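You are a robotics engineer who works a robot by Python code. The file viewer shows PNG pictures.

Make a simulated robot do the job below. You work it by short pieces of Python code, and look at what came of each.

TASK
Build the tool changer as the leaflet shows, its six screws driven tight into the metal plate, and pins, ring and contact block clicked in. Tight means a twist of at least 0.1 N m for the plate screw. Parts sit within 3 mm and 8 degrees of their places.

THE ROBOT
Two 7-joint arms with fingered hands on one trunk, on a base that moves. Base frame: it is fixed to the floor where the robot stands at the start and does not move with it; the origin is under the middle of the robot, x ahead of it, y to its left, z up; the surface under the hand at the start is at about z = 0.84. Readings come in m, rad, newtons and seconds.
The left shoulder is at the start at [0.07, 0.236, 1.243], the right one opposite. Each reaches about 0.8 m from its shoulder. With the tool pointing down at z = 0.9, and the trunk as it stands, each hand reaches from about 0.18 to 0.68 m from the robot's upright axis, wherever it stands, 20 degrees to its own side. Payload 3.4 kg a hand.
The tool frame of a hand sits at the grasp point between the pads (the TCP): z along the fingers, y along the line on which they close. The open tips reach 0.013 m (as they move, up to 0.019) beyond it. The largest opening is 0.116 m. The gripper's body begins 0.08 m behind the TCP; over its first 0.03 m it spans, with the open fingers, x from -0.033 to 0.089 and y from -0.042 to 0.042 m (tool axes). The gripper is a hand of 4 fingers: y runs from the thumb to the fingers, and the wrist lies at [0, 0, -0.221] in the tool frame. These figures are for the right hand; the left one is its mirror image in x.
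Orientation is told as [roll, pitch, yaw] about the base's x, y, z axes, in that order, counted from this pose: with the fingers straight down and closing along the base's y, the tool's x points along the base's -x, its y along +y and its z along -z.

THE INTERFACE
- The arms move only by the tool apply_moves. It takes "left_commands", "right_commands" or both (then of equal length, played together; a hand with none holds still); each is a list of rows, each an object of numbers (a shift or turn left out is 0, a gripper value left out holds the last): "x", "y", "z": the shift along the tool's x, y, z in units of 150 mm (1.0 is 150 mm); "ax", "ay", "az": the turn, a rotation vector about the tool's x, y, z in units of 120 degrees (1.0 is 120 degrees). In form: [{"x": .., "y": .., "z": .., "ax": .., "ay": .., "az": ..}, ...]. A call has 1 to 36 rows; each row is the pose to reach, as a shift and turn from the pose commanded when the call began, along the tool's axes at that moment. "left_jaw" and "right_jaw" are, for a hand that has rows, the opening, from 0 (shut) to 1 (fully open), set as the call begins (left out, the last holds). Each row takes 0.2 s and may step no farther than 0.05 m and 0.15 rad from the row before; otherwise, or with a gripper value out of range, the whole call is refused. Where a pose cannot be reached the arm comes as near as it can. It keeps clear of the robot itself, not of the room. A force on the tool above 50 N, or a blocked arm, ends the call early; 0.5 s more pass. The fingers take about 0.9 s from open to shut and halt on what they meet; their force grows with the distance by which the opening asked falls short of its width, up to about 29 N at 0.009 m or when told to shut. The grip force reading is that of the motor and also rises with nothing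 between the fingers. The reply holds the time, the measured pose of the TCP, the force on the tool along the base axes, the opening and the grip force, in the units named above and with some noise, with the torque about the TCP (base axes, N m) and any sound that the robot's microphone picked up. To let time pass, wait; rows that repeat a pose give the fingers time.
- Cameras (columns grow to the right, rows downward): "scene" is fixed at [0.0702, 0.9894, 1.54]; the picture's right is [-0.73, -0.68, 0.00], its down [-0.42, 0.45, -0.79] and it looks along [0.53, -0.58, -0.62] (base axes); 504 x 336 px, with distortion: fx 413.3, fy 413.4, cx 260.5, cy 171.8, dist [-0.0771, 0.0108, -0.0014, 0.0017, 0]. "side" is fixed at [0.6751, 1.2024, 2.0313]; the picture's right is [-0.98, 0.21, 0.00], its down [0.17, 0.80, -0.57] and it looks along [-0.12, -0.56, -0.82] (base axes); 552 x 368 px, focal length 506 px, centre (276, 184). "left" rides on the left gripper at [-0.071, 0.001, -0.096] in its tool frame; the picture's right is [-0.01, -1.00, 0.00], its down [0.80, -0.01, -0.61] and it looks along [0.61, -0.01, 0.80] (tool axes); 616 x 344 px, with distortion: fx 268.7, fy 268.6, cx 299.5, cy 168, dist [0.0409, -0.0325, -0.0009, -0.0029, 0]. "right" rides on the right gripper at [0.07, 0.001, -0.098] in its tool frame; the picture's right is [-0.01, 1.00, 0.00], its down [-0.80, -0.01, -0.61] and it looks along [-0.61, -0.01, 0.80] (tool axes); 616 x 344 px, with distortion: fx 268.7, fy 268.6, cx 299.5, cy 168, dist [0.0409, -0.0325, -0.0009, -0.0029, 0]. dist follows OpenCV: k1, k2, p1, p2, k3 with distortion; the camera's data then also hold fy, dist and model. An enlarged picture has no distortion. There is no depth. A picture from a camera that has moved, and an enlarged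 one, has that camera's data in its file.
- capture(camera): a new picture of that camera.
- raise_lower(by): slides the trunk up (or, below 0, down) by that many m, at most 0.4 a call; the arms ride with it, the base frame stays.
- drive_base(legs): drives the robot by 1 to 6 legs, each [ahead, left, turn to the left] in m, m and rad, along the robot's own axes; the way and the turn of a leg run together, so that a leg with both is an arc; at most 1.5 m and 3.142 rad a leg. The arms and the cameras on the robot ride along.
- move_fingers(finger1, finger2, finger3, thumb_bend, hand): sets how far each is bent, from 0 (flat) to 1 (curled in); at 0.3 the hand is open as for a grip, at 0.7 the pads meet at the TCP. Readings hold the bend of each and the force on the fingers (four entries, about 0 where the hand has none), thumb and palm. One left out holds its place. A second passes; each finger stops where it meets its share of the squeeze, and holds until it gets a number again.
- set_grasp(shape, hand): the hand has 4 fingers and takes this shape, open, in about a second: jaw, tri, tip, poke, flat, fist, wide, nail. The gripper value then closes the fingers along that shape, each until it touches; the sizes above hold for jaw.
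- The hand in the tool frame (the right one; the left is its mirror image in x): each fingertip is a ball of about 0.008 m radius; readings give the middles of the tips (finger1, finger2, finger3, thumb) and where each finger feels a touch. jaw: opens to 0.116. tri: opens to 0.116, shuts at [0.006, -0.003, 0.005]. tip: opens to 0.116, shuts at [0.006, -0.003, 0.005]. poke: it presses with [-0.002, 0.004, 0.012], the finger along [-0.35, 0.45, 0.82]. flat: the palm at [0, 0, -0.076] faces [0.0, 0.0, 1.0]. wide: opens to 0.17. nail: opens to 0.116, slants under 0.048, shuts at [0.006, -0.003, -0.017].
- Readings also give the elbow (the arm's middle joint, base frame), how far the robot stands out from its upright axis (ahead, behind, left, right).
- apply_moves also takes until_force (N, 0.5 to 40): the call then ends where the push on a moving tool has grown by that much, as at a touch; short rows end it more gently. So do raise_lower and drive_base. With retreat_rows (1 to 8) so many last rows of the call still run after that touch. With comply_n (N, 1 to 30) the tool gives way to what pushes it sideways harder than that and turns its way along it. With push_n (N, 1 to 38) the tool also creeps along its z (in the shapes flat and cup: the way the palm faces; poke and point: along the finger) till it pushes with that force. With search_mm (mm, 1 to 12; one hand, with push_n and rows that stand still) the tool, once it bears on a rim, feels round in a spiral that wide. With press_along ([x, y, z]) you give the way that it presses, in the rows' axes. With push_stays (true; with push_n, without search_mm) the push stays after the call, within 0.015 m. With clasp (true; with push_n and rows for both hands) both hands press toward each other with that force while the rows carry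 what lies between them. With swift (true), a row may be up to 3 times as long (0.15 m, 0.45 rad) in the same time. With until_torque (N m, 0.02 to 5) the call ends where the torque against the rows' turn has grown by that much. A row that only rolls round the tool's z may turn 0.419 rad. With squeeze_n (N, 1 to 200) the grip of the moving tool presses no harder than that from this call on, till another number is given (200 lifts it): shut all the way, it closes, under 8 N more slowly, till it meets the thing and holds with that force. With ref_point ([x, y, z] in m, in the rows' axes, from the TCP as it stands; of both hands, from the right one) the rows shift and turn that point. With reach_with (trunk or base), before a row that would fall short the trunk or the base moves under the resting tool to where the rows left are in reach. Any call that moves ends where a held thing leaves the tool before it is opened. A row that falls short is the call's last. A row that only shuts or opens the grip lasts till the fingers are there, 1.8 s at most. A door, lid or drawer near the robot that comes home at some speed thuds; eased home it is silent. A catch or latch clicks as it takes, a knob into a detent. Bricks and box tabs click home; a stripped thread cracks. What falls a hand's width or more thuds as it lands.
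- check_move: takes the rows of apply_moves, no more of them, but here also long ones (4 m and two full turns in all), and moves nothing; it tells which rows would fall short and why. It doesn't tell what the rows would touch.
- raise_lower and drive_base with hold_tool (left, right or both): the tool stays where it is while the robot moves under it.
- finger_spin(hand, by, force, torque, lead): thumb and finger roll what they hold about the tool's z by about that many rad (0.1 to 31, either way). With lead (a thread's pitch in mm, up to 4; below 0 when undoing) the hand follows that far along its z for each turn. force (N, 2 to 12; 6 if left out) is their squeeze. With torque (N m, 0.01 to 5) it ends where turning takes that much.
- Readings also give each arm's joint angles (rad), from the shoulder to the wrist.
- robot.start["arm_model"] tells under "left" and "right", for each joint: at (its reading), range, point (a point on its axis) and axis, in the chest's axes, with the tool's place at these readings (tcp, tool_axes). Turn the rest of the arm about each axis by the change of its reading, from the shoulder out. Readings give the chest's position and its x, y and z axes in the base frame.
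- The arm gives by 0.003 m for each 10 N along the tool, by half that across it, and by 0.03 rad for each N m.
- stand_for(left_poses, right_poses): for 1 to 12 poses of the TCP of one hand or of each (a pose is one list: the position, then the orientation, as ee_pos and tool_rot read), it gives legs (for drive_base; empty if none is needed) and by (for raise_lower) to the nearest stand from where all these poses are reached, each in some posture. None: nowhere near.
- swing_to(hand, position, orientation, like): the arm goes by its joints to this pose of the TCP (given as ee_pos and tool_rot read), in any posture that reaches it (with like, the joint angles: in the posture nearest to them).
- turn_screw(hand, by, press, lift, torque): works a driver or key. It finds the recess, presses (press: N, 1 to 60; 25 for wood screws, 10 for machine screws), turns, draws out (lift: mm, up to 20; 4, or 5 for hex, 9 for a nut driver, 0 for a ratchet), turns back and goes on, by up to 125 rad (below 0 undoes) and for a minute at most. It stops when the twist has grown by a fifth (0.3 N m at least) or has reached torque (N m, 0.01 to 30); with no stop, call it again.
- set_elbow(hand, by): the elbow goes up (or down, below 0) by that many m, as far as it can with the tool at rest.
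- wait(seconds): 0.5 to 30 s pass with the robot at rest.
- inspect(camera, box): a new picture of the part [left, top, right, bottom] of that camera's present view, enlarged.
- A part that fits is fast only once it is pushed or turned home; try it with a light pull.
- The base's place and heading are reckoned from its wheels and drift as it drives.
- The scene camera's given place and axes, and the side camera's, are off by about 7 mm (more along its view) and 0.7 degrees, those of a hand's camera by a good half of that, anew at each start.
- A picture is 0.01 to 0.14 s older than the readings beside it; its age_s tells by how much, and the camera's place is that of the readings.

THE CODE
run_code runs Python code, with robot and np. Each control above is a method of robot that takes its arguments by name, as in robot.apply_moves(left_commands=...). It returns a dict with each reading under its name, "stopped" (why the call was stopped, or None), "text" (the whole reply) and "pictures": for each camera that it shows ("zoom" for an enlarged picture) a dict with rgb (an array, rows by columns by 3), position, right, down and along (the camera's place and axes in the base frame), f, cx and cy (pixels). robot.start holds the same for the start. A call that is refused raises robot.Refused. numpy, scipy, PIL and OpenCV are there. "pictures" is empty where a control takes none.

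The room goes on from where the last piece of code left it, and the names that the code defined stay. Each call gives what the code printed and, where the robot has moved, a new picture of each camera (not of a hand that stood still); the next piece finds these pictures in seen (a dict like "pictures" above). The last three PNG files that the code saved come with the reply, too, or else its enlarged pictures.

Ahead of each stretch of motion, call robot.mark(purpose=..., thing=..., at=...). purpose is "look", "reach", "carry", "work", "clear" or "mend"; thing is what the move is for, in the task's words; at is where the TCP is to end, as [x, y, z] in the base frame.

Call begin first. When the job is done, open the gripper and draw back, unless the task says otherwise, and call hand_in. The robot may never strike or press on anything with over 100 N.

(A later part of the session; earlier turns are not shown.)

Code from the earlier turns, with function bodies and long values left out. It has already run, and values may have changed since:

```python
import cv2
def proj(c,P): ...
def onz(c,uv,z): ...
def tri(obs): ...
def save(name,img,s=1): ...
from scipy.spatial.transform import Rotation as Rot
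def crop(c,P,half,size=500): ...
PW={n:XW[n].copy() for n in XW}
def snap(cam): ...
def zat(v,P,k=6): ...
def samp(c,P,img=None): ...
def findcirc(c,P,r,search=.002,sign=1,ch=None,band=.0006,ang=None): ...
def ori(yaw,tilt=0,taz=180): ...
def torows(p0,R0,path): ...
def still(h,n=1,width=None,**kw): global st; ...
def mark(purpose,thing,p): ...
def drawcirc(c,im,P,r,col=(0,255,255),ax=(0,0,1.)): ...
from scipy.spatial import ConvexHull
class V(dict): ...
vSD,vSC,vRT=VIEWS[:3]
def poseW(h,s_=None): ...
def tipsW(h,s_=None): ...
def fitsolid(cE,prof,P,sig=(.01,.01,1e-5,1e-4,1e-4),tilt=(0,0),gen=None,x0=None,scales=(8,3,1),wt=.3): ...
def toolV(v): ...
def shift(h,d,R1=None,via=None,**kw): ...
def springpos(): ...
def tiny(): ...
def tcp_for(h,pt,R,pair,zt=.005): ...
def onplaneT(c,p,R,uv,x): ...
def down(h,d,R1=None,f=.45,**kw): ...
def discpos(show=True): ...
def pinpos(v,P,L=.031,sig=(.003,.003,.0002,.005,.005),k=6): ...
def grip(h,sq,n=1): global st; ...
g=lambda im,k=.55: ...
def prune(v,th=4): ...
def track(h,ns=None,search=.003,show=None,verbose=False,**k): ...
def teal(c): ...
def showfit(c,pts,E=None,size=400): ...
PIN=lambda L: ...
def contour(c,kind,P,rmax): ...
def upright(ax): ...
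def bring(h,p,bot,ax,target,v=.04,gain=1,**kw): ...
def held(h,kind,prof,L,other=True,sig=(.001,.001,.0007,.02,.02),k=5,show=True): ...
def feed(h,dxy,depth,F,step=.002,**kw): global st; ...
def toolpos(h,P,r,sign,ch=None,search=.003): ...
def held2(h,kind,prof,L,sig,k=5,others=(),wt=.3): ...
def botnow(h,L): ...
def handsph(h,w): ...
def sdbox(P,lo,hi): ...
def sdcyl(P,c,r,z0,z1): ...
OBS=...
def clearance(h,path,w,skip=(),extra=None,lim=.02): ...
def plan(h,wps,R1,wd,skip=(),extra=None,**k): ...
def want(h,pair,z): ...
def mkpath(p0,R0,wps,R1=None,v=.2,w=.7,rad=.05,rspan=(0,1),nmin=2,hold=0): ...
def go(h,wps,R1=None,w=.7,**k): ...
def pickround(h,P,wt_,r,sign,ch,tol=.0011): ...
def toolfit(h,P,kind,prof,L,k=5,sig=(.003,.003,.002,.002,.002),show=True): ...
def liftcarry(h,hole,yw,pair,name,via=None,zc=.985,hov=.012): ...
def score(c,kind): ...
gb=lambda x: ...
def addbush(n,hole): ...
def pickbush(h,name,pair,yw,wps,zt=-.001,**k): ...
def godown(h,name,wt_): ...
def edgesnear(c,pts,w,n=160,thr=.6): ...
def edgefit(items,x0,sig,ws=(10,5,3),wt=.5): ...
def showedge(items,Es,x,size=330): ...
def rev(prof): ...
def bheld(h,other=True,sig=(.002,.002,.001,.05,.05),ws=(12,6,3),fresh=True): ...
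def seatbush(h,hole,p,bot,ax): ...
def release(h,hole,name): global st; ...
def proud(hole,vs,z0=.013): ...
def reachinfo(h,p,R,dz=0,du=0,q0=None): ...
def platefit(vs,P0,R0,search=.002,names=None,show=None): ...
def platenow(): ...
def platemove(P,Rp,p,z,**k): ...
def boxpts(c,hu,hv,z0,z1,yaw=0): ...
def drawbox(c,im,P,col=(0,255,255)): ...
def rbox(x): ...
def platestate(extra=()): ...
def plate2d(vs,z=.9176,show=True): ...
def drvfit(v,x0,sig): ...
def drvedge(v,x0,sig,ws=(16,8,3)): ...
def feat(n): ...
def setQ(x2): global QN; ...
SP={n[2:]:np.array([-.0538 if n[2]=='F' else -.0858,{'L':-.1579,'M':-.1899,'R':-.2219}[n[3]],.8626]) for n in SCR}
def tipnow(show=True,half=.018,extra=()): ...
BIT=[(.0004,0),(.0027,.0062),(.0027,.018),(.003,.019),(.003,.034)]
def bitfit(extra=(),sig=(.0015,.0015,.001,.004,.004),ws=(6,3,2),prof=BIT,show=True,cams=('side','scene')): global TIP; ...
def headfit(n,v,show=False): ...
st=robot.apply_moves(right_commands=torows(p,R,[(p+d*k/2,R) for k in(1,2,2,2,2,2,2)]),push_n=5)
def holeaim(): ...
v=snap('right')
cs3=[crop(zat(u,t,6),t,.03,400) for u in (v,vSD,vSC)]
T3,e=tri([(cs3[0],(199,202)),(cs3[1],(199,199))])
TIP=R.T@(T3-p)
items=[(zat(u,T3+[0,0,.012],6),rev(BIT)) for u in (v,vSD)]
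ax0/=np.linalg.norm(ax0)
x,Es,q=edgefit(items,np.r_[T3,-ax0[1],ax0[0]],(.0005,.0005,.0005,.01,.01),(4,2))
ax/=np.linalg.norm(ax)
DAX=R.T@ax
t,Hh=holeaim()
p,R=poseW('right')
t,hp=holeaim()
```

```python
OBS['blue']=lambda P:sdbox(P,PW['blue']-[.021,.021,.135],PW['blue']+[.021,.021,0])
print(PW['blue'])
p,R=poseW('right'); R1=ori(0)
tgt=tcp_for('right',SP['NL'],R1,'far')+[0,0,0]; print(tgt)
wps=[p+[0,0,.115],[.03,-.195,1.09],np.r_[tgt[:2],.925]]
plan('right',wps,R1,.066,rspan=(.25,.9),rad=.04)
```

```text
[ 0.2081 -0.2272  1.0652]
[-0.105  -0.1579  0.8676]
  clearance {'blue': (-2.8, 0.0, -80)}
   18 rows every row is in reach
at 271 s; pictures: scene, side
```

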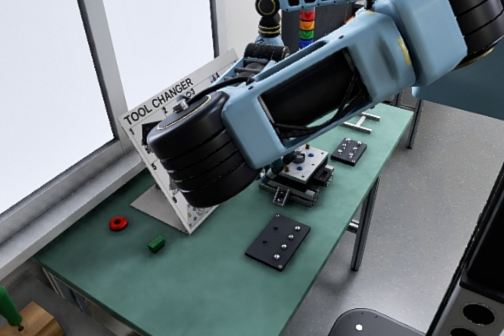

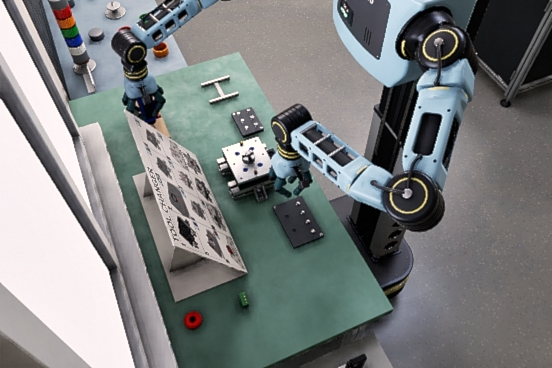

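```python
mark('clear','blue electric driver',p+[0,0,.115])
still('right',1,width=.066)
p,R=poseW('right')
mark('reach','screw (near left)',np.r_[tgt[:2],.925])
go('right',[p+[0,0,.115],[.03,-.195,1.09],np.r_[tgt[:2],.925]],R1,rspan=(.25,.9),rad=.04)
```

```text
right t 273.4 W [ 212.4 -221.5  990.7] rpy [  0.8    0.6  -89.98] F [ 0.8 -1.2  2.5] T [-0.05  0.03 -0.03] w 0.0676 ff [0.0, 1.4, 1.4, 0.1, 0.0, 0.1] stop None
   tips [[19.0, 41.1, 4.2], [-19.2, 42.4, 3.9], [-19.3, -45.3, 4.6], [19.7, -41.0, 4.6]] q [1.063, 0.49, -1.222, 0.831, 1.182, -1.325, 0.291] elbow [-0.08 -0.28  1.29] chest z 1.4065
   > left_mean force: [0.06, -0.05, 0.0]
   > right_mean force: [0.14, 0.28, 1.41]
   > right_touch: [-, [-0.0191, 0.021, -0.0735], [-0.0185, -0.0209, -0.0739], -]
   > right joints allow a turn about the tool's z of: [2.793, -3.316]
   > stops so far: 1, the hardest at 62 N
right t 277.6 W [-104.2 -158.9  922.3] rpy [ 0.12  0.06 -0.03] F [0.5 0.7 0.7] T [ 0.02 -0.    0.01] w 0.0656 ff [0.0, 0.0, 0.0, 0.0, 0.0, 0.0] stop None
   tips [[19.0, 41.1, 4.2], [-19.1, 40.7, 4.3], [-19.2, -40.9, 4.6], [19.7, -41.0, 4.6]] q [0.644, 1.086, -1.562, 2.131, 0.721, -1.159, -0.356] elbow [-0.22 -0.41  1.28] chest z 1.4078
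   > right joints allow a turn about the tool's z of: [4.538, -2.967]
   > stops so far: 1, the hardest at 62 N
at 278 s; pictures: scene, right, side
```

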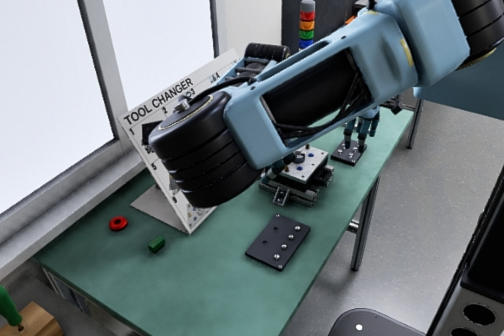

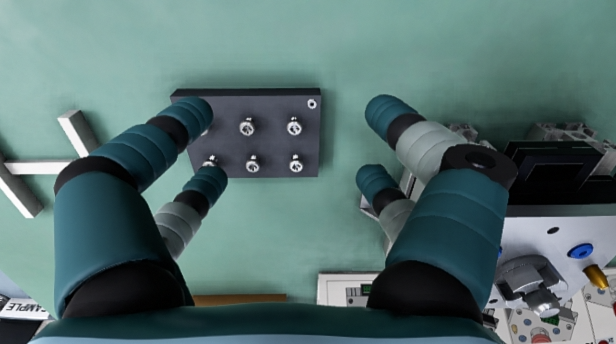

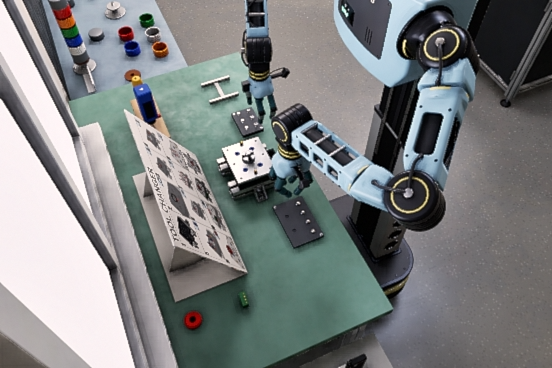

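```python
print({k:np.round(v*1000,1).tolist() for k,v in PW.items()})
v=snap('right'); p,R=toolV(v); print(p)
for n in ['NL','FL','NM','FM']: x=headfit(n,v,show=(n=='NL'))
c=zat(v,(SP['NL']+SP['FM'])/2,5); save('b.png',g(c['rgb'],.8))
```

```text
{'B_sFR': [43.0, -54.0, 907.2], 'B_sNR': [-43.0, -54.0, 907.2], 'B_sFM': [43.0, 0.0, 907.2], 'B_sNM': [-43.0, 0.0, 907.2], 'B_sFL': [43.0, 54.0, 907.2], 'B_sNL': [-43.0, 54.0, 907.2], 'B_pR': [0.0, -54.0, 907.2], 'B_pL': [0.0, 54.0, 907.2], 'B_bFR': [22.0, -31.0, 907.2], 'B_bNR': [-22.0, -31.0, 907.2], 'B_bFL': [22.0, 31.0, 907.2], 'B_bNL': [-22.0, 31.0, 907.2], 'B_c': [0.0, 0.0, 907.2], 'P_sFR': [3.2, -413.7, 862.9], 'P_sNR': [-82.8, -413.6, 862.9], 'P_sFM': [3.1, -359.7, 862.9], 'P_sNM': [-82.8, -359.7, 863.0], 'P_sFL': [3.2, -305.7, 863.0], 'P_sNL': [-82.8, -305.7, 862.9], 'P_pR': [-39.8, -413.6, 863.0], 'P_pL': [-39.8, -305.8, 863.0], 'P_bFR': [-17.8, -390.7, 863.0], 'P_bNR': [-61.8, -390.6, 863.0], 'P_bFL': [-17.8, -328.7, 863.0], 'P_bNL': [-61.8, -328.7, 863.0], 'S_FR': [-53.6, -221.7, 862.7], 'S_NR': [-85.7, -222.0, 862.2], 'S_FM': [-53.9, -190.1, 862.4], 'S_NM': [-85.7, -189.8, 862.4], 'S_FL': [-53.7, -157.7, 862.6], 'S_NL': [-85.7, -157.8, 862.3], 'T_FR': [-41.0, -234.0, 853.4], 'T_NL': [-98.9, -145.9, 853.1], 'ball1': [-82.1, 152.3, 850.9], 'ball2': [-82.2, 184.3, 850.8], 'ball3': [-82.1, 216.3, 851.1], 'ball4': [-82.2, 248.2, 851.1], 'pin1': [-38.0, 175.7, 879.0], 'pin2': [-38.0, 223.8, 879.0], 'U_FR': [-21.2, 135.8, 848.5], 'U_NL': [-98.9, 263.9, 848.2], 'b1': [23.9, 133.6, 861.8], 'b2': [87.1, 149.3, 861.8], 'b3': [222.0, 404.2, 862.0], 'b4': [-138.1, -158.4, 861.9], 'piston': [75.4, -197.2, 892.0], 'blue': [208.1, -227.2, 1065.2], 'yellow': [212.3, -310.2, 1035.2], 'ring': [290.3, 347.8, 850.4], 'cb_NR': [154.9,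 341.9, 864.6], 'cb_FR': [161.9, 341.2, 864.8], 'cb_NL': [157.0, 365.8, 864.8], 'cb_FL': [164.1, 365.2, 864.9], 'lf_BL': [122.6, 285.9, 845.4], 'lf_BR': [121.5, -133.4, 844.6], 'lf_TL': [272.2, 285.0, 1103.6], 'lf_TR': [270.8, -134.7, 1103.1], 'spring': [126.2, 425.8, 844.2], 'rod': [0.0, 0.0, 947.2], 'H1': [-38.0, 175.9, 848.2], 'H2': [-38.0, 223.8, 848.2], 'tR': [0.0, -54.0, 932.4], 'tL': [-1.5, 53.1, 932.4], 'Q_sFR0': [42.7, -54.2, 917.6], 'Q_sNR0': [-43.3, -53.5, 917.5], 'Q_sFM0': [43.2, -0.3, 917.6], 'Q_sNM0': [-42.8, 0.5, 917.6], 'Q_sFL0': [43.7, 53.7, 917.6], 'Q_sNL0': [-42.3, 54.4, 917.6]}
[-0.1042 -0.1589  0.9223]
  head [ -85.28 -157.07  863.3 ] [55, 77]
  head [ -53.01 -156.53  863.3 ] [74, 78]
  head [ -85.31 -190.4   863.3 ] [71, 59]
  head [ -53.17 -189.25  863.3 ] [68, 91]
at 278 s; pictures: a.png, b.png
```

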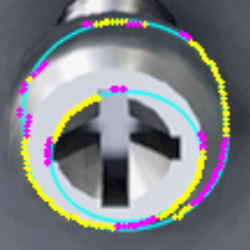

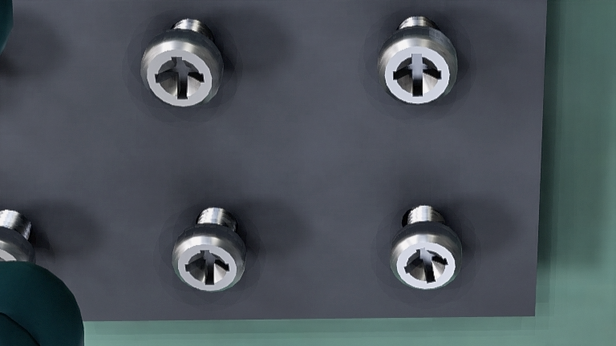

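```python
def pairpt(h,pair,p,R): return p+R@want(h,pair,.0043)
def toscrew(n,pair,zt=.8632):
    v=snap('right'); p,R=toolV(v); x=headfit(n,v); R1=ori(0)
    tg=np.r_[x[:2],zt]-R1@want('right',pair,.0043); d=tg-p; print('  shift',np.round(d*1000,1))
    mark('reach','screw '+NAME[n],tg); down('right',d,R1,width=.018,v=.1,f=.4)
def atscrew(n,pair):
    v=snap('right'); p,R=toolV(v); x=headfit(n,v,show=True); print('  head-pair',np.round((x-pairpt('right',pair,p,R))*1000,1))
    c=zat(v,SP[n],4); save('b.png',g(c['rgb'],.8)); return v
NAME=dict(NL='near left',NM='near middle',NR='near right',FL='far left',FM='far middle',FR='far right')
toscrew('NL','far'); v=atscrew('NL','far')
```

```text
head [ -85.28 -157.07  863.3 ] [55, 77]
  shift [ -0.3   2.2 -54.8]
right t 279.4 W [-108.6 -155.9  871.5] rpy [ 0.11 -0.28 -0.03] F [-0.6  1.5 10.6] T [-0.13 -0.19 -0.01] w 0.0182 ff [0.0, 0.0, 10.9, 0.0, 0.0, 0.0] stop None
   tips [[18.7, 15.7, 4.1], [-19.5, 18.1, 3.8], [-18.9, -10.9, 1.8], [19.7, -16.5, 4.9]] q [0.576, 0.986, -1.588, 1.955, 0.646, -1.063, -0.353] elbow [-0.22 -0.39  1.26] chest z 1.4065
   > right_touch: [-, -, [-0.0183, -0.0104, 0.0089], -]
   > right joints allow a turn about the tool's z of: [4.538, -3.142]
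   > stops so far: 1, the hardest at 62 N
  head [ -86.48 -158.59  863.3 ] [37, 55]
  head-pair [ 2.9 -2.3 -4. ]
at 279 s; pictures: scene, right, side, a.png, b.png
```

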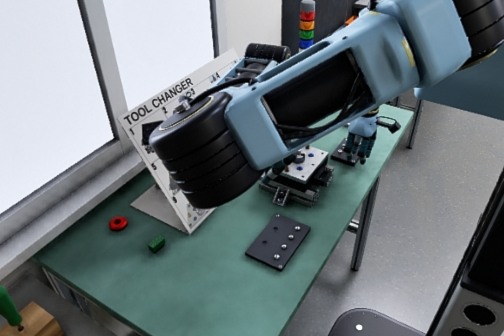

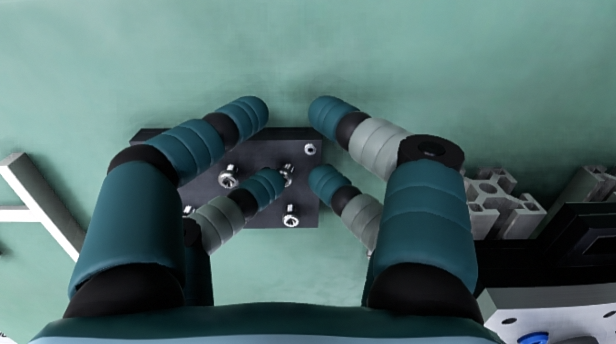

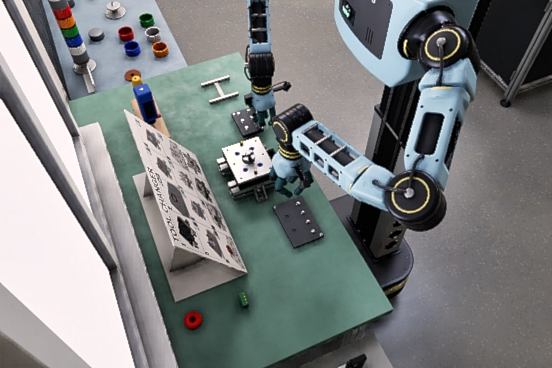

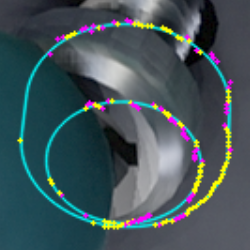

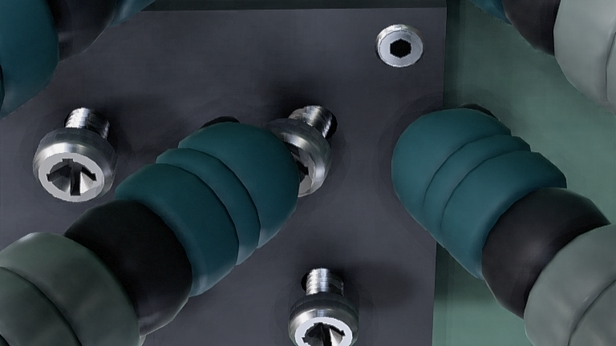

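```python
p,R=poseW('right'); mark('mend','screw near left',p+[.003,0,.008])
shift('right',[.003,-.0015,.008],ori(0),width=.023,v=.05)
v=atscrew('NL','far')
```

```text
right t 280.4 W [-104.4 -158.7  878.1] rpy [-0.2   0.37 -0.13] F [-0.2 -0.1 -0.3] T [ 0.01 -0.01  0.  ] w 0.0236 ff [0.1, 0.1, 0.0, 0.0, 0.0, 0.1] stop None
   tips [[18.3, 19.2, 3.8], [-19.1, 19.5, 4.4], [-18.9, -20.3, 5.0], [18.5, -19.9, 4.9]] q [0.588, 0.993, -1.581, 1.97, 0.672, -1.086, -0.365] elbow [-0.21 -0.39  1.26] chest z 1.4069
   > right joints allow a turn about the tool's z of: [4.538, -3.142]
   > stops so far: 1, the hardest at 62 N
  head [ -85.55 -158.7   863.3 ] [53, 50]
  head-pair [ -0.3   0.4 -10.4]
at 280 s; pictures: scene, right, side, a.png, b.png
```

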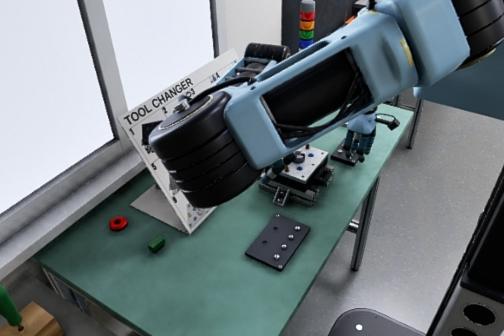

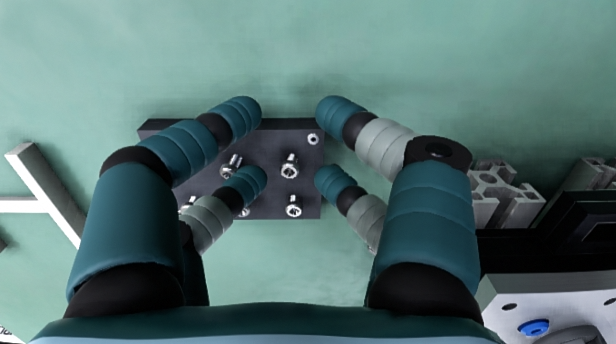

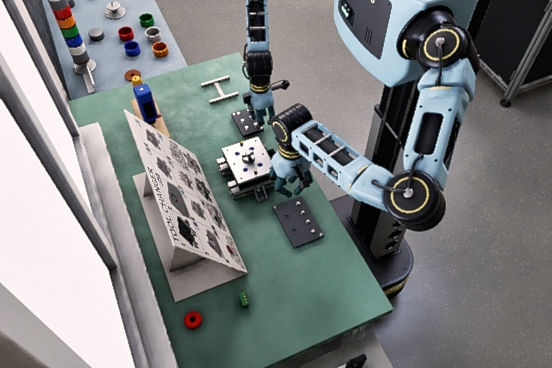

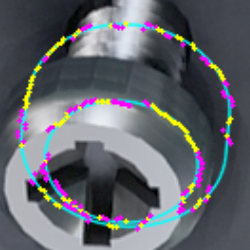

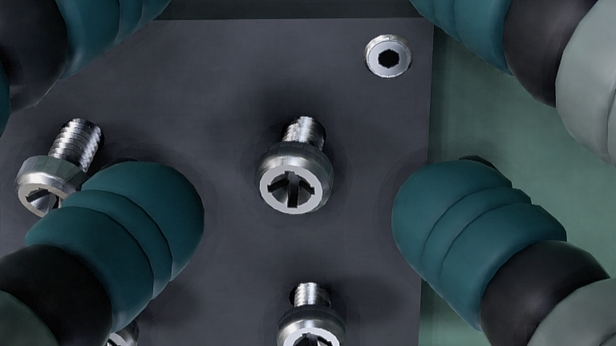

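```python
v,p,R=track('right',['T_NL'],show='o.png',verbose=False)
ims=[]
for n in ['NL','NM','FL']:
    c=zat(v,SP[n],6); f=findcirc(c,SP[n]+[0,0,.0004],.0037,.004,-1)
    print(n,np.round(f['P']*1000,2),round(f['r']*1000,2),f['inl'])
    im=g(c['rgb'],.8); drawcirc(c,im,f['P'],f['r']); drawcirc(c,im,np.r_[SP[n][:2],.853],.0033); ims.append(im[:,120:500])
save('a.png',np.hstack(ims))
print(np.round(pairpt('right','far',p,R)*1000,1))
```

```text
seen right 1 [-104.75 -158.2   877.94] [-0.19  0.37 -0.13] d [-0.4  0.4 -0.2  0.1  0.1  0. ]
NL [ -88.76 -159.07  863.  ] 3.7 0.2361111111111111
NM [ -83.45 -193.77  863.  ] 3.78 0.3333333333333333
FL [ -55.09 -158.37  863.  ] 3.65 0.19444444444444445
[ -85.6 -158.7  873.5]
at 280 s; pictures: o.png, a.png
```

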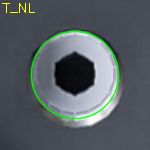

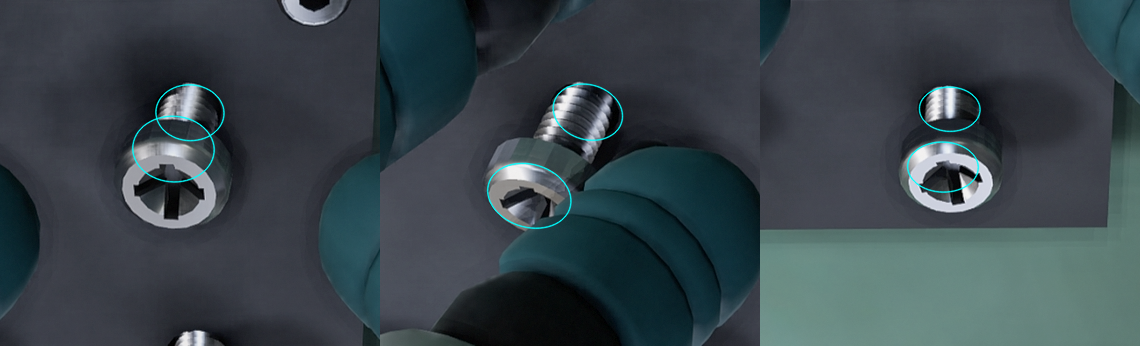

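```python
def head2(v,P,rng=.0045,show=True,z=None):
    P=np.array(P,float); c=zat(v,P,6); im=np.log(cv2.GaussianBlur(c['rgb'].astype(np.float32).mean(2),(0,0),1)+15)
    gy,gx=np.gradient(im); a=np.linspace(0,2*np.pi,48,endpoint=False); e=np.stack([np.cos(a),np.sin(a),0*a],-1)
    gs=np.arange(-rng,rng+1e-9,.0002); O=np.stack(np.meshgrid(gs,gs,[0]),-1).reshape(-1,1,3)
    # the flat top is an even, bright ring between r=3.2 and 3.6 mm
    i1=samp(c,P+O+e*.0034,im); o1=samp(c,P+O+e*.0041,im)
    sc=np.nan_to_num(np.tanh(abs(i1-o1)/.2).mean(1)+1.0*np.percentile(i1,25,axis=1)-1.5*np.percentile(abs(i1-np.median(i1,1,keepdims=True)),70,axis=1),nan=-9)
    P1=P+O[sc.argmax(),0]
    x,Es,q=edgefit([(c,rev([(.0037,0)]))],np.r_[P1,0,0],(.0005,.0005,1e-5,.06,.06),(4,2))
    im=g(c['rgb'],.8); drawcirc(c,im,x[:3],.0037); u=proj(c,x[:3]).astype(int); im=np.pad(im,((150,150),(150,150),(0,0)))[u[1]+20:u[1]+250,u[0]+35:u[0]+265]
    print('  head',np.round(x[:3]*1000,2),q); return x[:3],im
ims=[head2(v,SP[n]+[0,0,.0004])[1] for n in ['NL','NM','FL']]
save('a.png',np.hstack(ims))
```

```text
  head [ -84.36 -160.25  863.  ] [88]
  head [ -83.9  -193.96  863.  ] [64]
  head [ -53.04 -158.29  863.  ] [90]
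at 280 s; pictures: a.png
```

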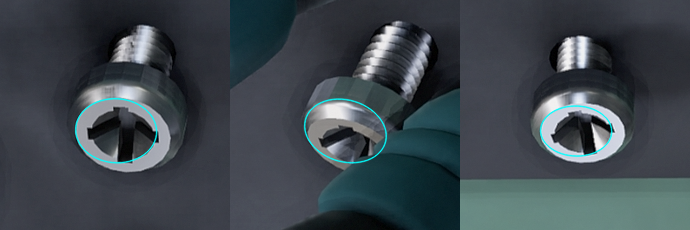

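```python
RT=.00415
HEADP=[(RT,0),(.005,-.0011),(.005,-.0043)]
def head2(v,P,rng=.0045,sig=(.0005,.0005,1e-5,.08,.08),t0=(0,0)):
    P=np.array(P,float); c=zat(v,P,6); im=np.log(cv2.GaussianBlur(c['rgb'].astype(np.float32).mean(2),(0,0),1)+15)
    a=np.linspace(0,2*np.pi,48,endpoint=False); e=np.stack([np.cos(a),np.sin(a),0*a],-1)@Rot.from_rotvec([t0[0],t0[1],0]).as_matrix().T
    gs=np.arange(-rng,rng+1e-9,.00015); O=np.stack(np.meshgrid(gs,gs,[0]),-1).reshape(-1,1,3)
    i1=samp(c,P+O+e*(RT-.0003),im); o1=samp(c,P+O+e*(RT+.0003),im)
    sc=np.nan_to_num(np.tanh(abs(i1-o1)/.2).mean(1)+.6*np.percentile(i1,25,axis=1)-2.5*np.percentile(abs(i1-np.median(i1,1,keepdims=True)),70,axis=1),nan=-9)
    P1=P+O[sc.argmax(),0]; items=[(c,rev([(RT,0)])),(c,rev(HEADP))]
    x,Es,q=edgefit(items,np.r_[P1,t0],sig,(4,2))
    im=g(c['rgb'],.8)
    for _,f in items:
        q_=proj(c,f(x)); cv2.polylines(im,[np.round(q_[ConvexHull(q_).vertices]*16).astype(np.int32)],True,(0,255,255),1,cv2.LINE_AA,4)
    u=proj(c,x[:3]).astype(int); im=np.pad(im,((150,150),(150,150),(0,0)))[u[1]+20:u[1]+250,u[0]+35:u[0]+265]
    print('  head',np.round(x[:3]*1000,2),'lean',np.round(np.degrees([x[4],-x[3]]),1),q); return x,im
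ims=[head2(v,SP['NL']+[0,0,.0004])[1],head2(v,SP['NM']+[.003,-.003,.0004],t0=(.2,.2))[1],head2(v,SP['FL']+[0,0,.0004])[1]]
save('a.png',np.hstack(ims))
c=zat(vSD,SP['NM'],6); c2=zat(vSC,SP['NM'],6); save('b.png',np.hstack([g(c['rgb'],.8)[:336],g(c2['rgb'],.8)]))
```

```text
head [ -83.88 -159.6   863.  ] lean [-2.4 -5. ] [71, 57]
  head [ -84.21 -193.37  863.  ] lean [15.8 -8.3] [66, 58]
  head [ -52.79 -157.41  863.  ] lean [-3.7 -1.2] [100, 66]
Traceback (most recent call last):
  File "code141", line 19, in <module>
    c=zat(vSD,SP['NM'],6); c2=zat(vSC,SP['NM'],6); save('b.png',np.hstack([g(c['rgb'],.8)[:336],g(c2['rgb'],.8)]))
                                                                ~~~~~~~~~^^^^^^^^^^^^^^^^^^^^^^^^^^^^^^^^^^^^^^^^
ValueError: all the input array dimensions except for the concatenation axis must match exactly, but along dimension 0, the array at index 0 has size 336 and the array at index 1 has size 332
at 280 s; pictures: a.png
```

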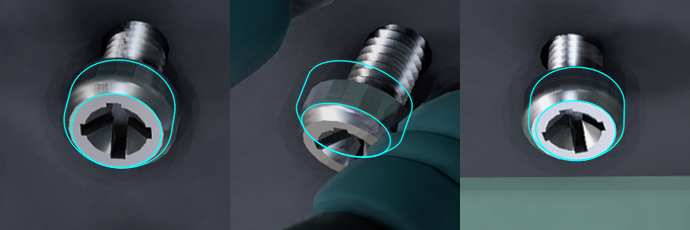

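```python
SH={n:SP[n].copy() for n in SP}; SH['NL']=np.array([-.0843,-.1591,.863]); SH['NM']=np.array([-.0835,-.1935,.864])
OBS.pop('screws',None)
def addscrew(n): OBS['s'+n]=lambda P,n=n:sdcyl(P,SH[n],.005,SH[n][2]-.012,SH[n][2])
for n in SH: addscrew(n)
R1=ori(-40); p,R=poseW('right'); pp=pairpt('right','far',p,R)
tg=np.r_[SH['NL'][:2],.8632]-R1@want('right','far',.0043)
plan('right',[tg+[0,0,.0105],tg],R1,.02,rspan=(0,.55),rad=.004)
print(tg)
print(robot.check_move(right_commands=torows(p,R,[(tg,R1)]))['text'])
```

```text
clearance {'table': (13.9, 1.0, 4), 'stray': (1.7, 1.0, 4), 'sNM': (6.3, 0.19, 4), 'sFL': (9.2, 1.0, 4), 'sNL': (4.1, 1.0, 4)}
   8 rows every row is in reach
[-0.0988 -0.1465  0.8675]
every row is in reach
right fingertips at the last pose, as now bent (base frame): [[0.496, 0.202, 0.863], [0.53, 0.185, 0.863], [0.512, 0.15, 0.862], [0.478, 0.167, 0.862]]
at 280 s; pictures: scene, side
```

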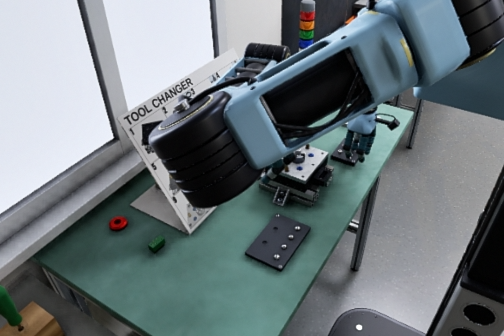

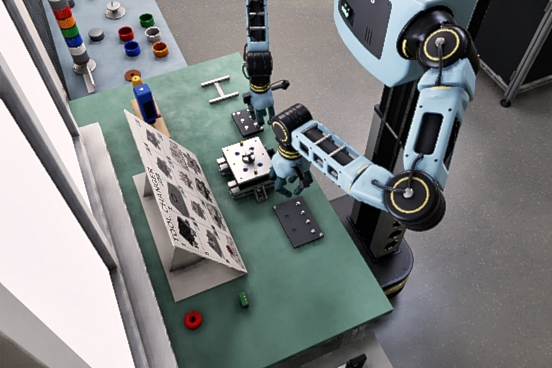

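```python
pv,Rv=toolV(v); d=tg-pv
mark('reach','screw near left',tg)
p,R=poseW('right'); go('right',[p+d+[0,0,.0105],p+d],R1,width=.020,v=.03,rspan=(0,.55),rad=.004)
def atscrew(n,pair,P=None,**k):
    v=snap('right'); p,R=toolV(v); x,im=head2(v,SH[n] if P is None else P,**k); e=x[:3]-pairpt('right',pair,p,R); print('  head-pair W',np.round(e*1000,1),'tool',np.round(R.T@e*1000,1))
    c=zat(v,SH[n],3.5); b=g(c['rgb'],.8); b[:230,:230][:im.shape[0]//2,:im.shape[1]//2]=cv2.resize(im,(im.shape[1]//2,im.shape[0]//2)); save('a.png',b); return v,x
v,x=atscrew('NL','far')
```

```text
right t 282.7 W [ -99.  -145.8  867.4] rpy [  0.15   0.37 -39.51] F [0.1 0.5 2.7] T [ 0.   -0.07  0.03] w 0.0193 ff [0.1, 2.2, 0.2, 0.0, 0.0, 0.0] stop None
   tips [[18.6, 18.0, 4.7], [-18.6, 18.1, 4.5], [-19.5, -18.5, 5.0], [18.8, -18.1, 4.6]] q [0.487, 0.937, -1.466, 1.915, 0.651, -1.11, 0.278] elbow [-0.22 -0.38  1.25] chest z 1.407
   > right_touch: [-, [-0.0198, 0.0195, 0.0135], -, -]
   > right joints allow a turn about the tool's z of: [3.84, -3.84]
   > stops so far: 1, the hardest at 62 N
  head [ -84.43 -158.92  863.  ] lean [-0.5 -4.2] [85, 47]
  head-pair W [-0.  -0.6  0. ] tool [-0.4 -0.5 -0. ]
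at 283 s; pictures: scene, right, side, a.png
```

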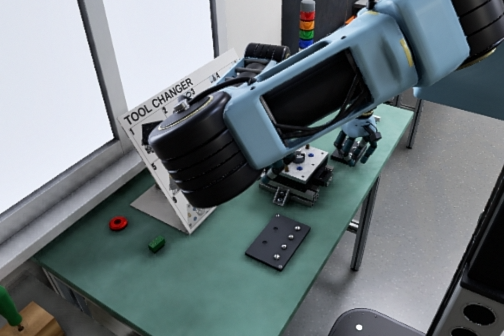

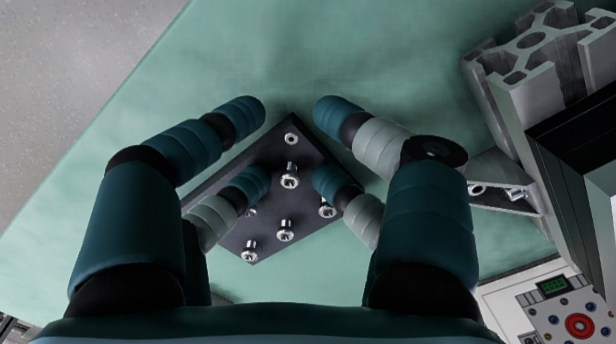

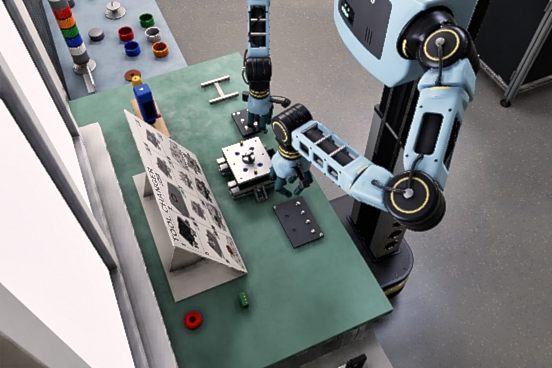

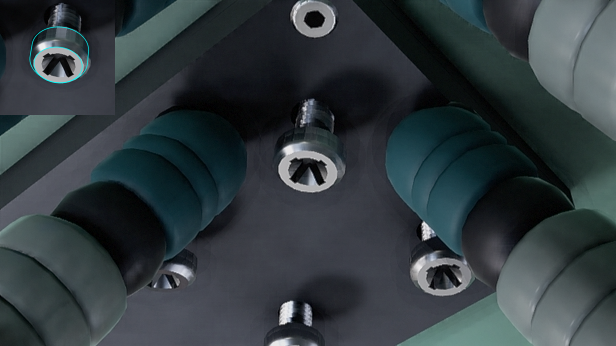

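```python
grip('right',8)
p,R=poseW('right'); mark('carry','screw near left',p+[0,0,.02])
v0=snap('right'); c=zat(v0,SH['NL'],4); a=g(c['rgb'],.8)
save('a.png',a)
```

```text
right t 284.1 W [ -95.  -148.1  867.4] rpy [  0.02   0.04 -40.13] F [ 5.2 -3.6  2.5] T [-0.04 -0.01  0.02] w 0.0 ff [0.0, 5.9, 5.9, 0.0, 0.0, 0.0] stop None
   tips [[19.3, 7.3, 4.0], [-19.1, 6.9, 3.9], [-18.9, -7.7, 3.1], [19.1, -3.8, 4.0]] q [0.485, 0.937, -1.463, 1.915, 0.644, -1.112, 0.288] elbow [-0.22 -0.38  1.25] chest z 1.4076
   > left_mean force: [0.01, -0.01, -0.02]
   > right_mean force: [0.79, -0.13, 3.25]
   > right_touch: [-, [-0.0143, 0.0018, 0.0052], [-0.0137, -0.0039, 0.0054], -]
   > right joints allow a turn about the tool's z of: [3.84, -3.84]
   > stops so far: 1, the hardest at 62 N
at 284 s; pictures: scene, right, side, a.png
```

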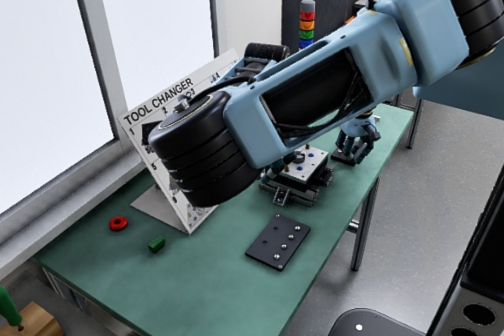

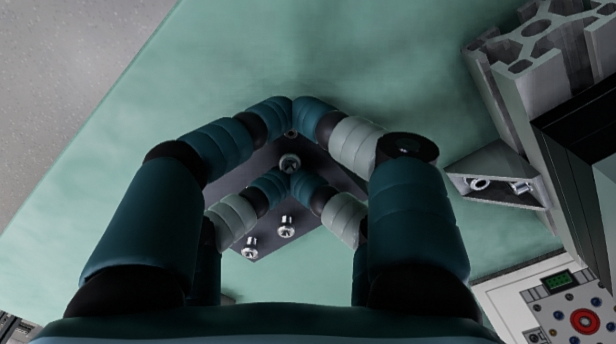

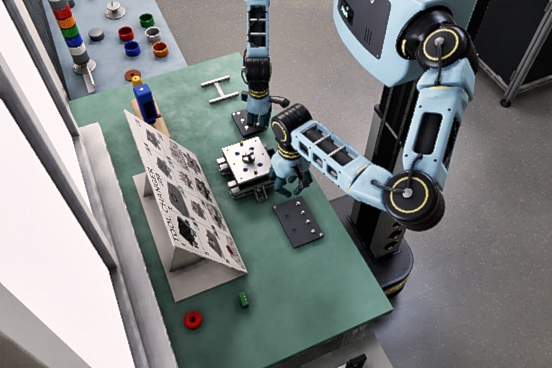

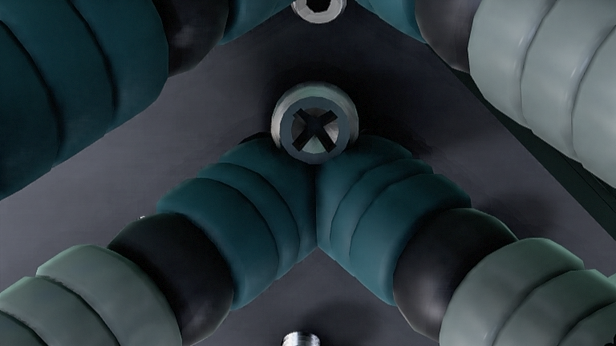

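```python
vl=snap('left'); p,R=poseW('right'); P=p+R@[0,0,.005]
ims=[]
for u in (vl,vSD,vSC):
    c=zat(u,P,6)
    if c is not None: ims.append(g(crop(c,P,.045,420)['rgb'],.7))
save('a.png',np.hstack(ims))
vr=snap('right')
c=zat(vr,p+R@[.019,0,.008],6); c2=zat(vr,p+R@[-.015,0,.006],6); save('b.png',np.hstack([g(c['rgb'],.6),g(c2['rgb'],.6)]))
c=zat(vl,poseW('left')[0]+poseW('left')[1]@[-.019,0,.008],5); save('c.png',g(c['rgb'],.6))
```

```text
at 284 s; pictures: a.png, b.png, c.png
```

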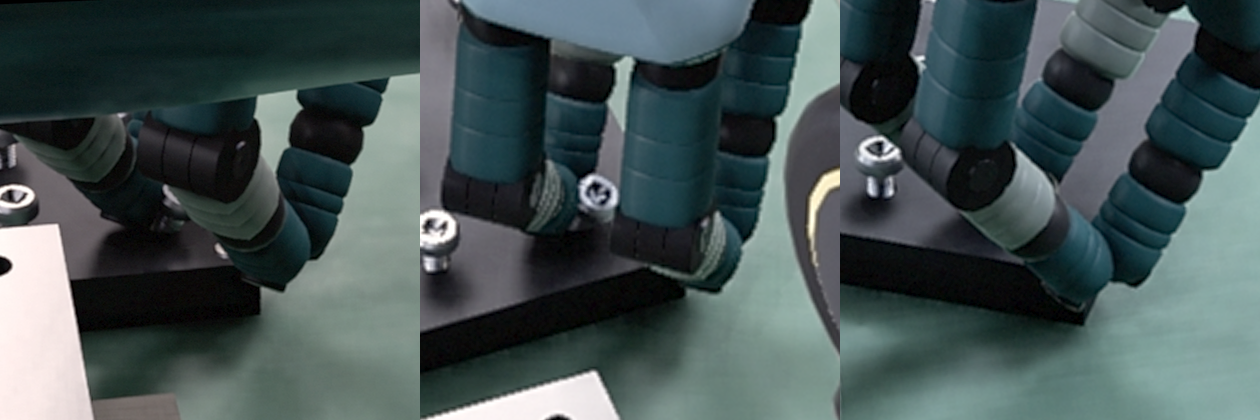

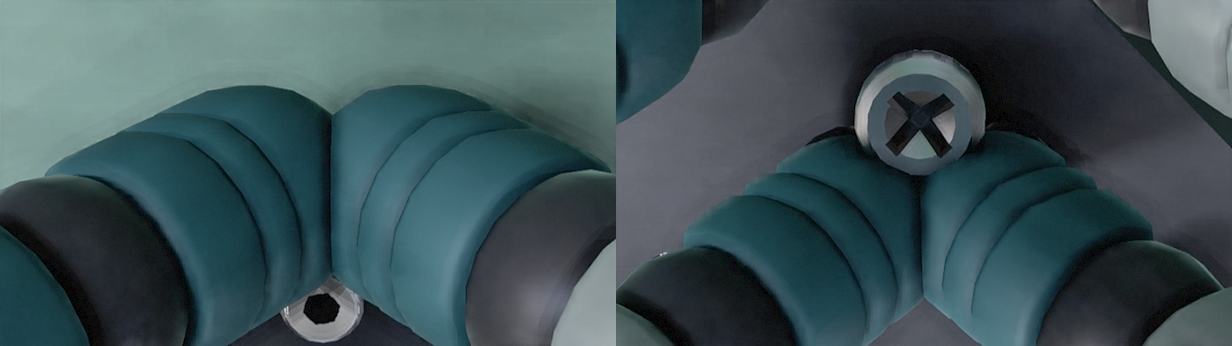

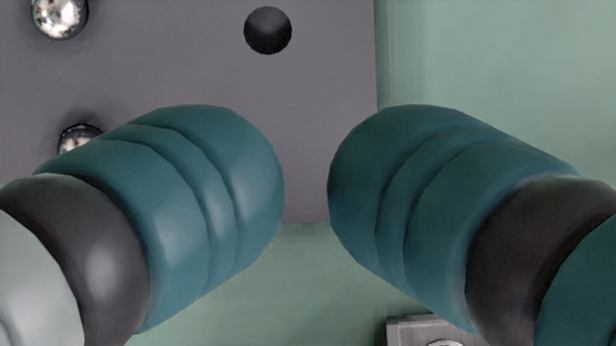

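```python
p,R=poseW('right'); mark('mend','screw near left',p)
still('right',1,width=.020)
v=snap('right'); p,R=toolV(v)
c=zat(v,p+R@[-.017,0,.006],5); a=g(c['rgb'],.7)
for s_ in(1,-1):
    for k in (1,2):
        t=p+R@np.array(st['right_fingertips'][k]); cv2.drawMarker(a,tuple(np.round(proj(c,t)).astype(int).tolist()),(255,0,255),cv2.MARKER_CROSS,9,1)
save('a.png',a)
vl=snap('left'); P=p+R@[-.019,0,.005]; ims=[]
for u in (vl,vSD,vSC):
    c=zat(u,P,6)
    if c is not None: ims.append(g(crop(c,P,.03,420)['rgb'],.7))
save('b.png',np.hstack(ims))
```

```text
right t 286.5 W [ -94.7 -148.9  867.9] rpy [  0.06   0.21 -40.13] F [-0.1  0.4 -0.4] T [-0.01 -0.04  0.  ] w 0.0197 ff [0.0, 0.0, 0.0, 0.0, 0.0, 0.0] stop None
   tips [[18.9, 18.1, 4.3], [-19.1, 18.4, 3.5], [-19.0, -17.1, 5.2], [19.3, -17.3, 5.7]] q [0.489, 0.941, -1.461, 1.913, 0.654, -1.108, 0.279] elbow [-0.22 -0.38  1.24] chest z 1.4065
   > left_mean force: [0.06, 0.05, 0.13]
   > right_mean force: [0.78, -0.52, 0.2]
   > right joints allow a turn about the tool's z of: [3.84, -3.84]
   > stops so far: 1, the hardest at 62 N
at 286 s; pictures: scene, right, side, a.png, b.png
```

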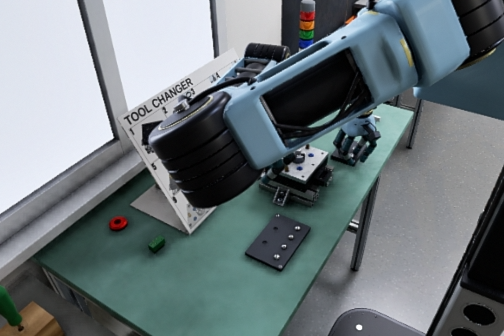

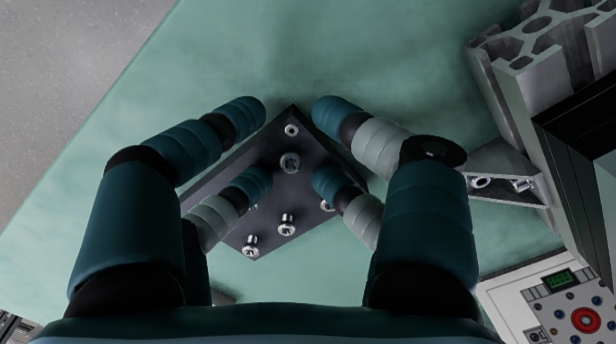

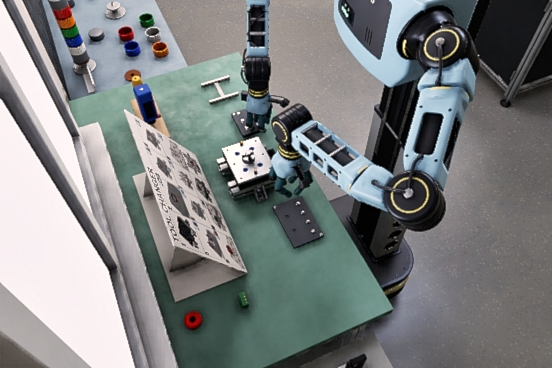

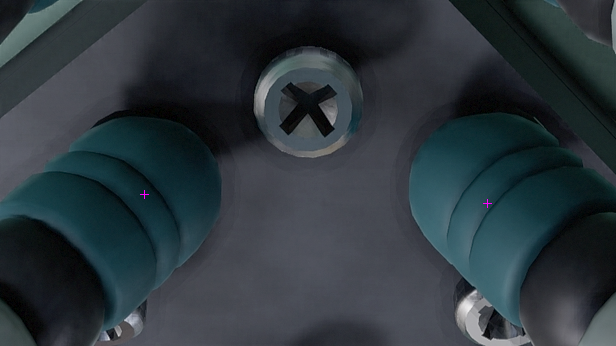

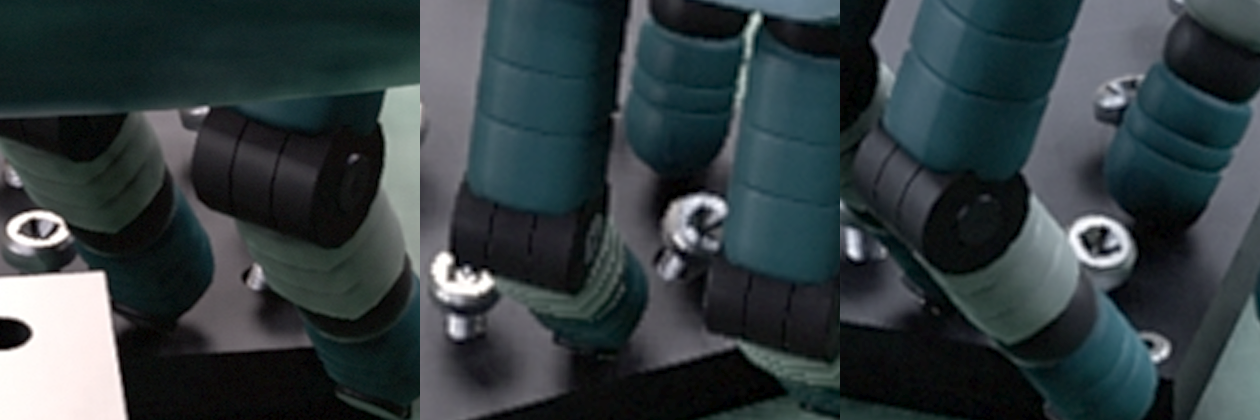

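```python
import os
print([f for f in os.listdir('.') if f.endswith(('png','jpg','npy','pkl'))])
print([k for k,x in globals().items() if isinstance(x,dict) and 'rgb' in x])
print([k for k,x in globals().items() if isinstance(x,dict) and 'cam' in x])
v,p,R=track('right',['T_NL'],show=None)
P0=np.array([-.0895,-.155,.8615]); az=np.radians(140); lean=np.radians(28); t0=np.array([-np.sin(az),np.cos(az)])*lean
SHK=[(.003,-.0043),(.003,-.010)]
items=[]
for u in (v,vSD,vSC):
    c=zat(u,P0,6); items+=[(c,rev(HEADP))]
c=items[0][0]; items.append((c,rev([(RT,0)])))
ctr=onz(c,[308,173],.8615)
f=findcirc(c,P0,.0045,.004,-1); print(f['P'],f['r'])
x,Es,q=edgefit(items,np.r_[f['P'],t0],(.002,.002,.002,.15,.15),(8,4,2)); print(np.round(x[:3]*1000,1),np.degrees(np.linalg.norm(x[3:])),np.degrees(np.arctan2(-x[3],x[4])),q)
showedge(items,Es,x,250)
```

```text
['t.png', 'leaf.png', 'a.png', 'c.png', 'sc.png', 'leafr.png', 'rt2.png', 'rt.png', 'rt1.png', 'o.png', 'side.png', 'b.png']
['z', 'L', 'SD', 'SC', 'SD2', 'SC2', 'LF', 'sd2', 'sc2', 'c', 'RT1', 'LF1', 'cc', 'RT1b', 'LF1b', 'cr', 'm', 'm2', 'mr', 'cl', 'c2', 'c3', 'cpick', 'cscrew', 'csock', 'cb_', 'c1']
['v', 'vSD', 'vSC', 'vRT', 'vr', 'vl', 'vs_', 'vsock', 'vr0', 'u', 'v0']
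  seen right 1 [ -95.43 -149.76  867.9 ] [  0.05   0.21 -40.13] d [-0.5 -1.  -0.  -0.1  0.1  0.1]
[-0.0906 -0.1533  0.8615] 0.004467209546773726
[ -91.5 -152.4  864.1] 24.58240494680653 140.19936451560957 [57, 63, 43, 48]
at 286 s; pictures: a.png
```

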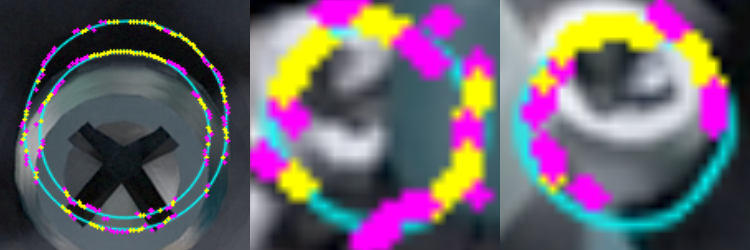

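View leaf.png

```text
The path leaf.png is not an absolute path, it should start with `/`. Maybe you meant /leaf.png?
```

```python
from PIL import Image
print(os.getcwd())
for f in ['leaf.png','leafr.png']: print(f,Image.open(f).size)
Image.open('leaf.png').save('a.png'); Image.open('leafr.png').save('b.png')
```

```text
/workdir/runs/start0
leaf.png (1073, 1207)
leafr.png (2000, 1700)
at 286 s; pictures: a.png, b.png
```

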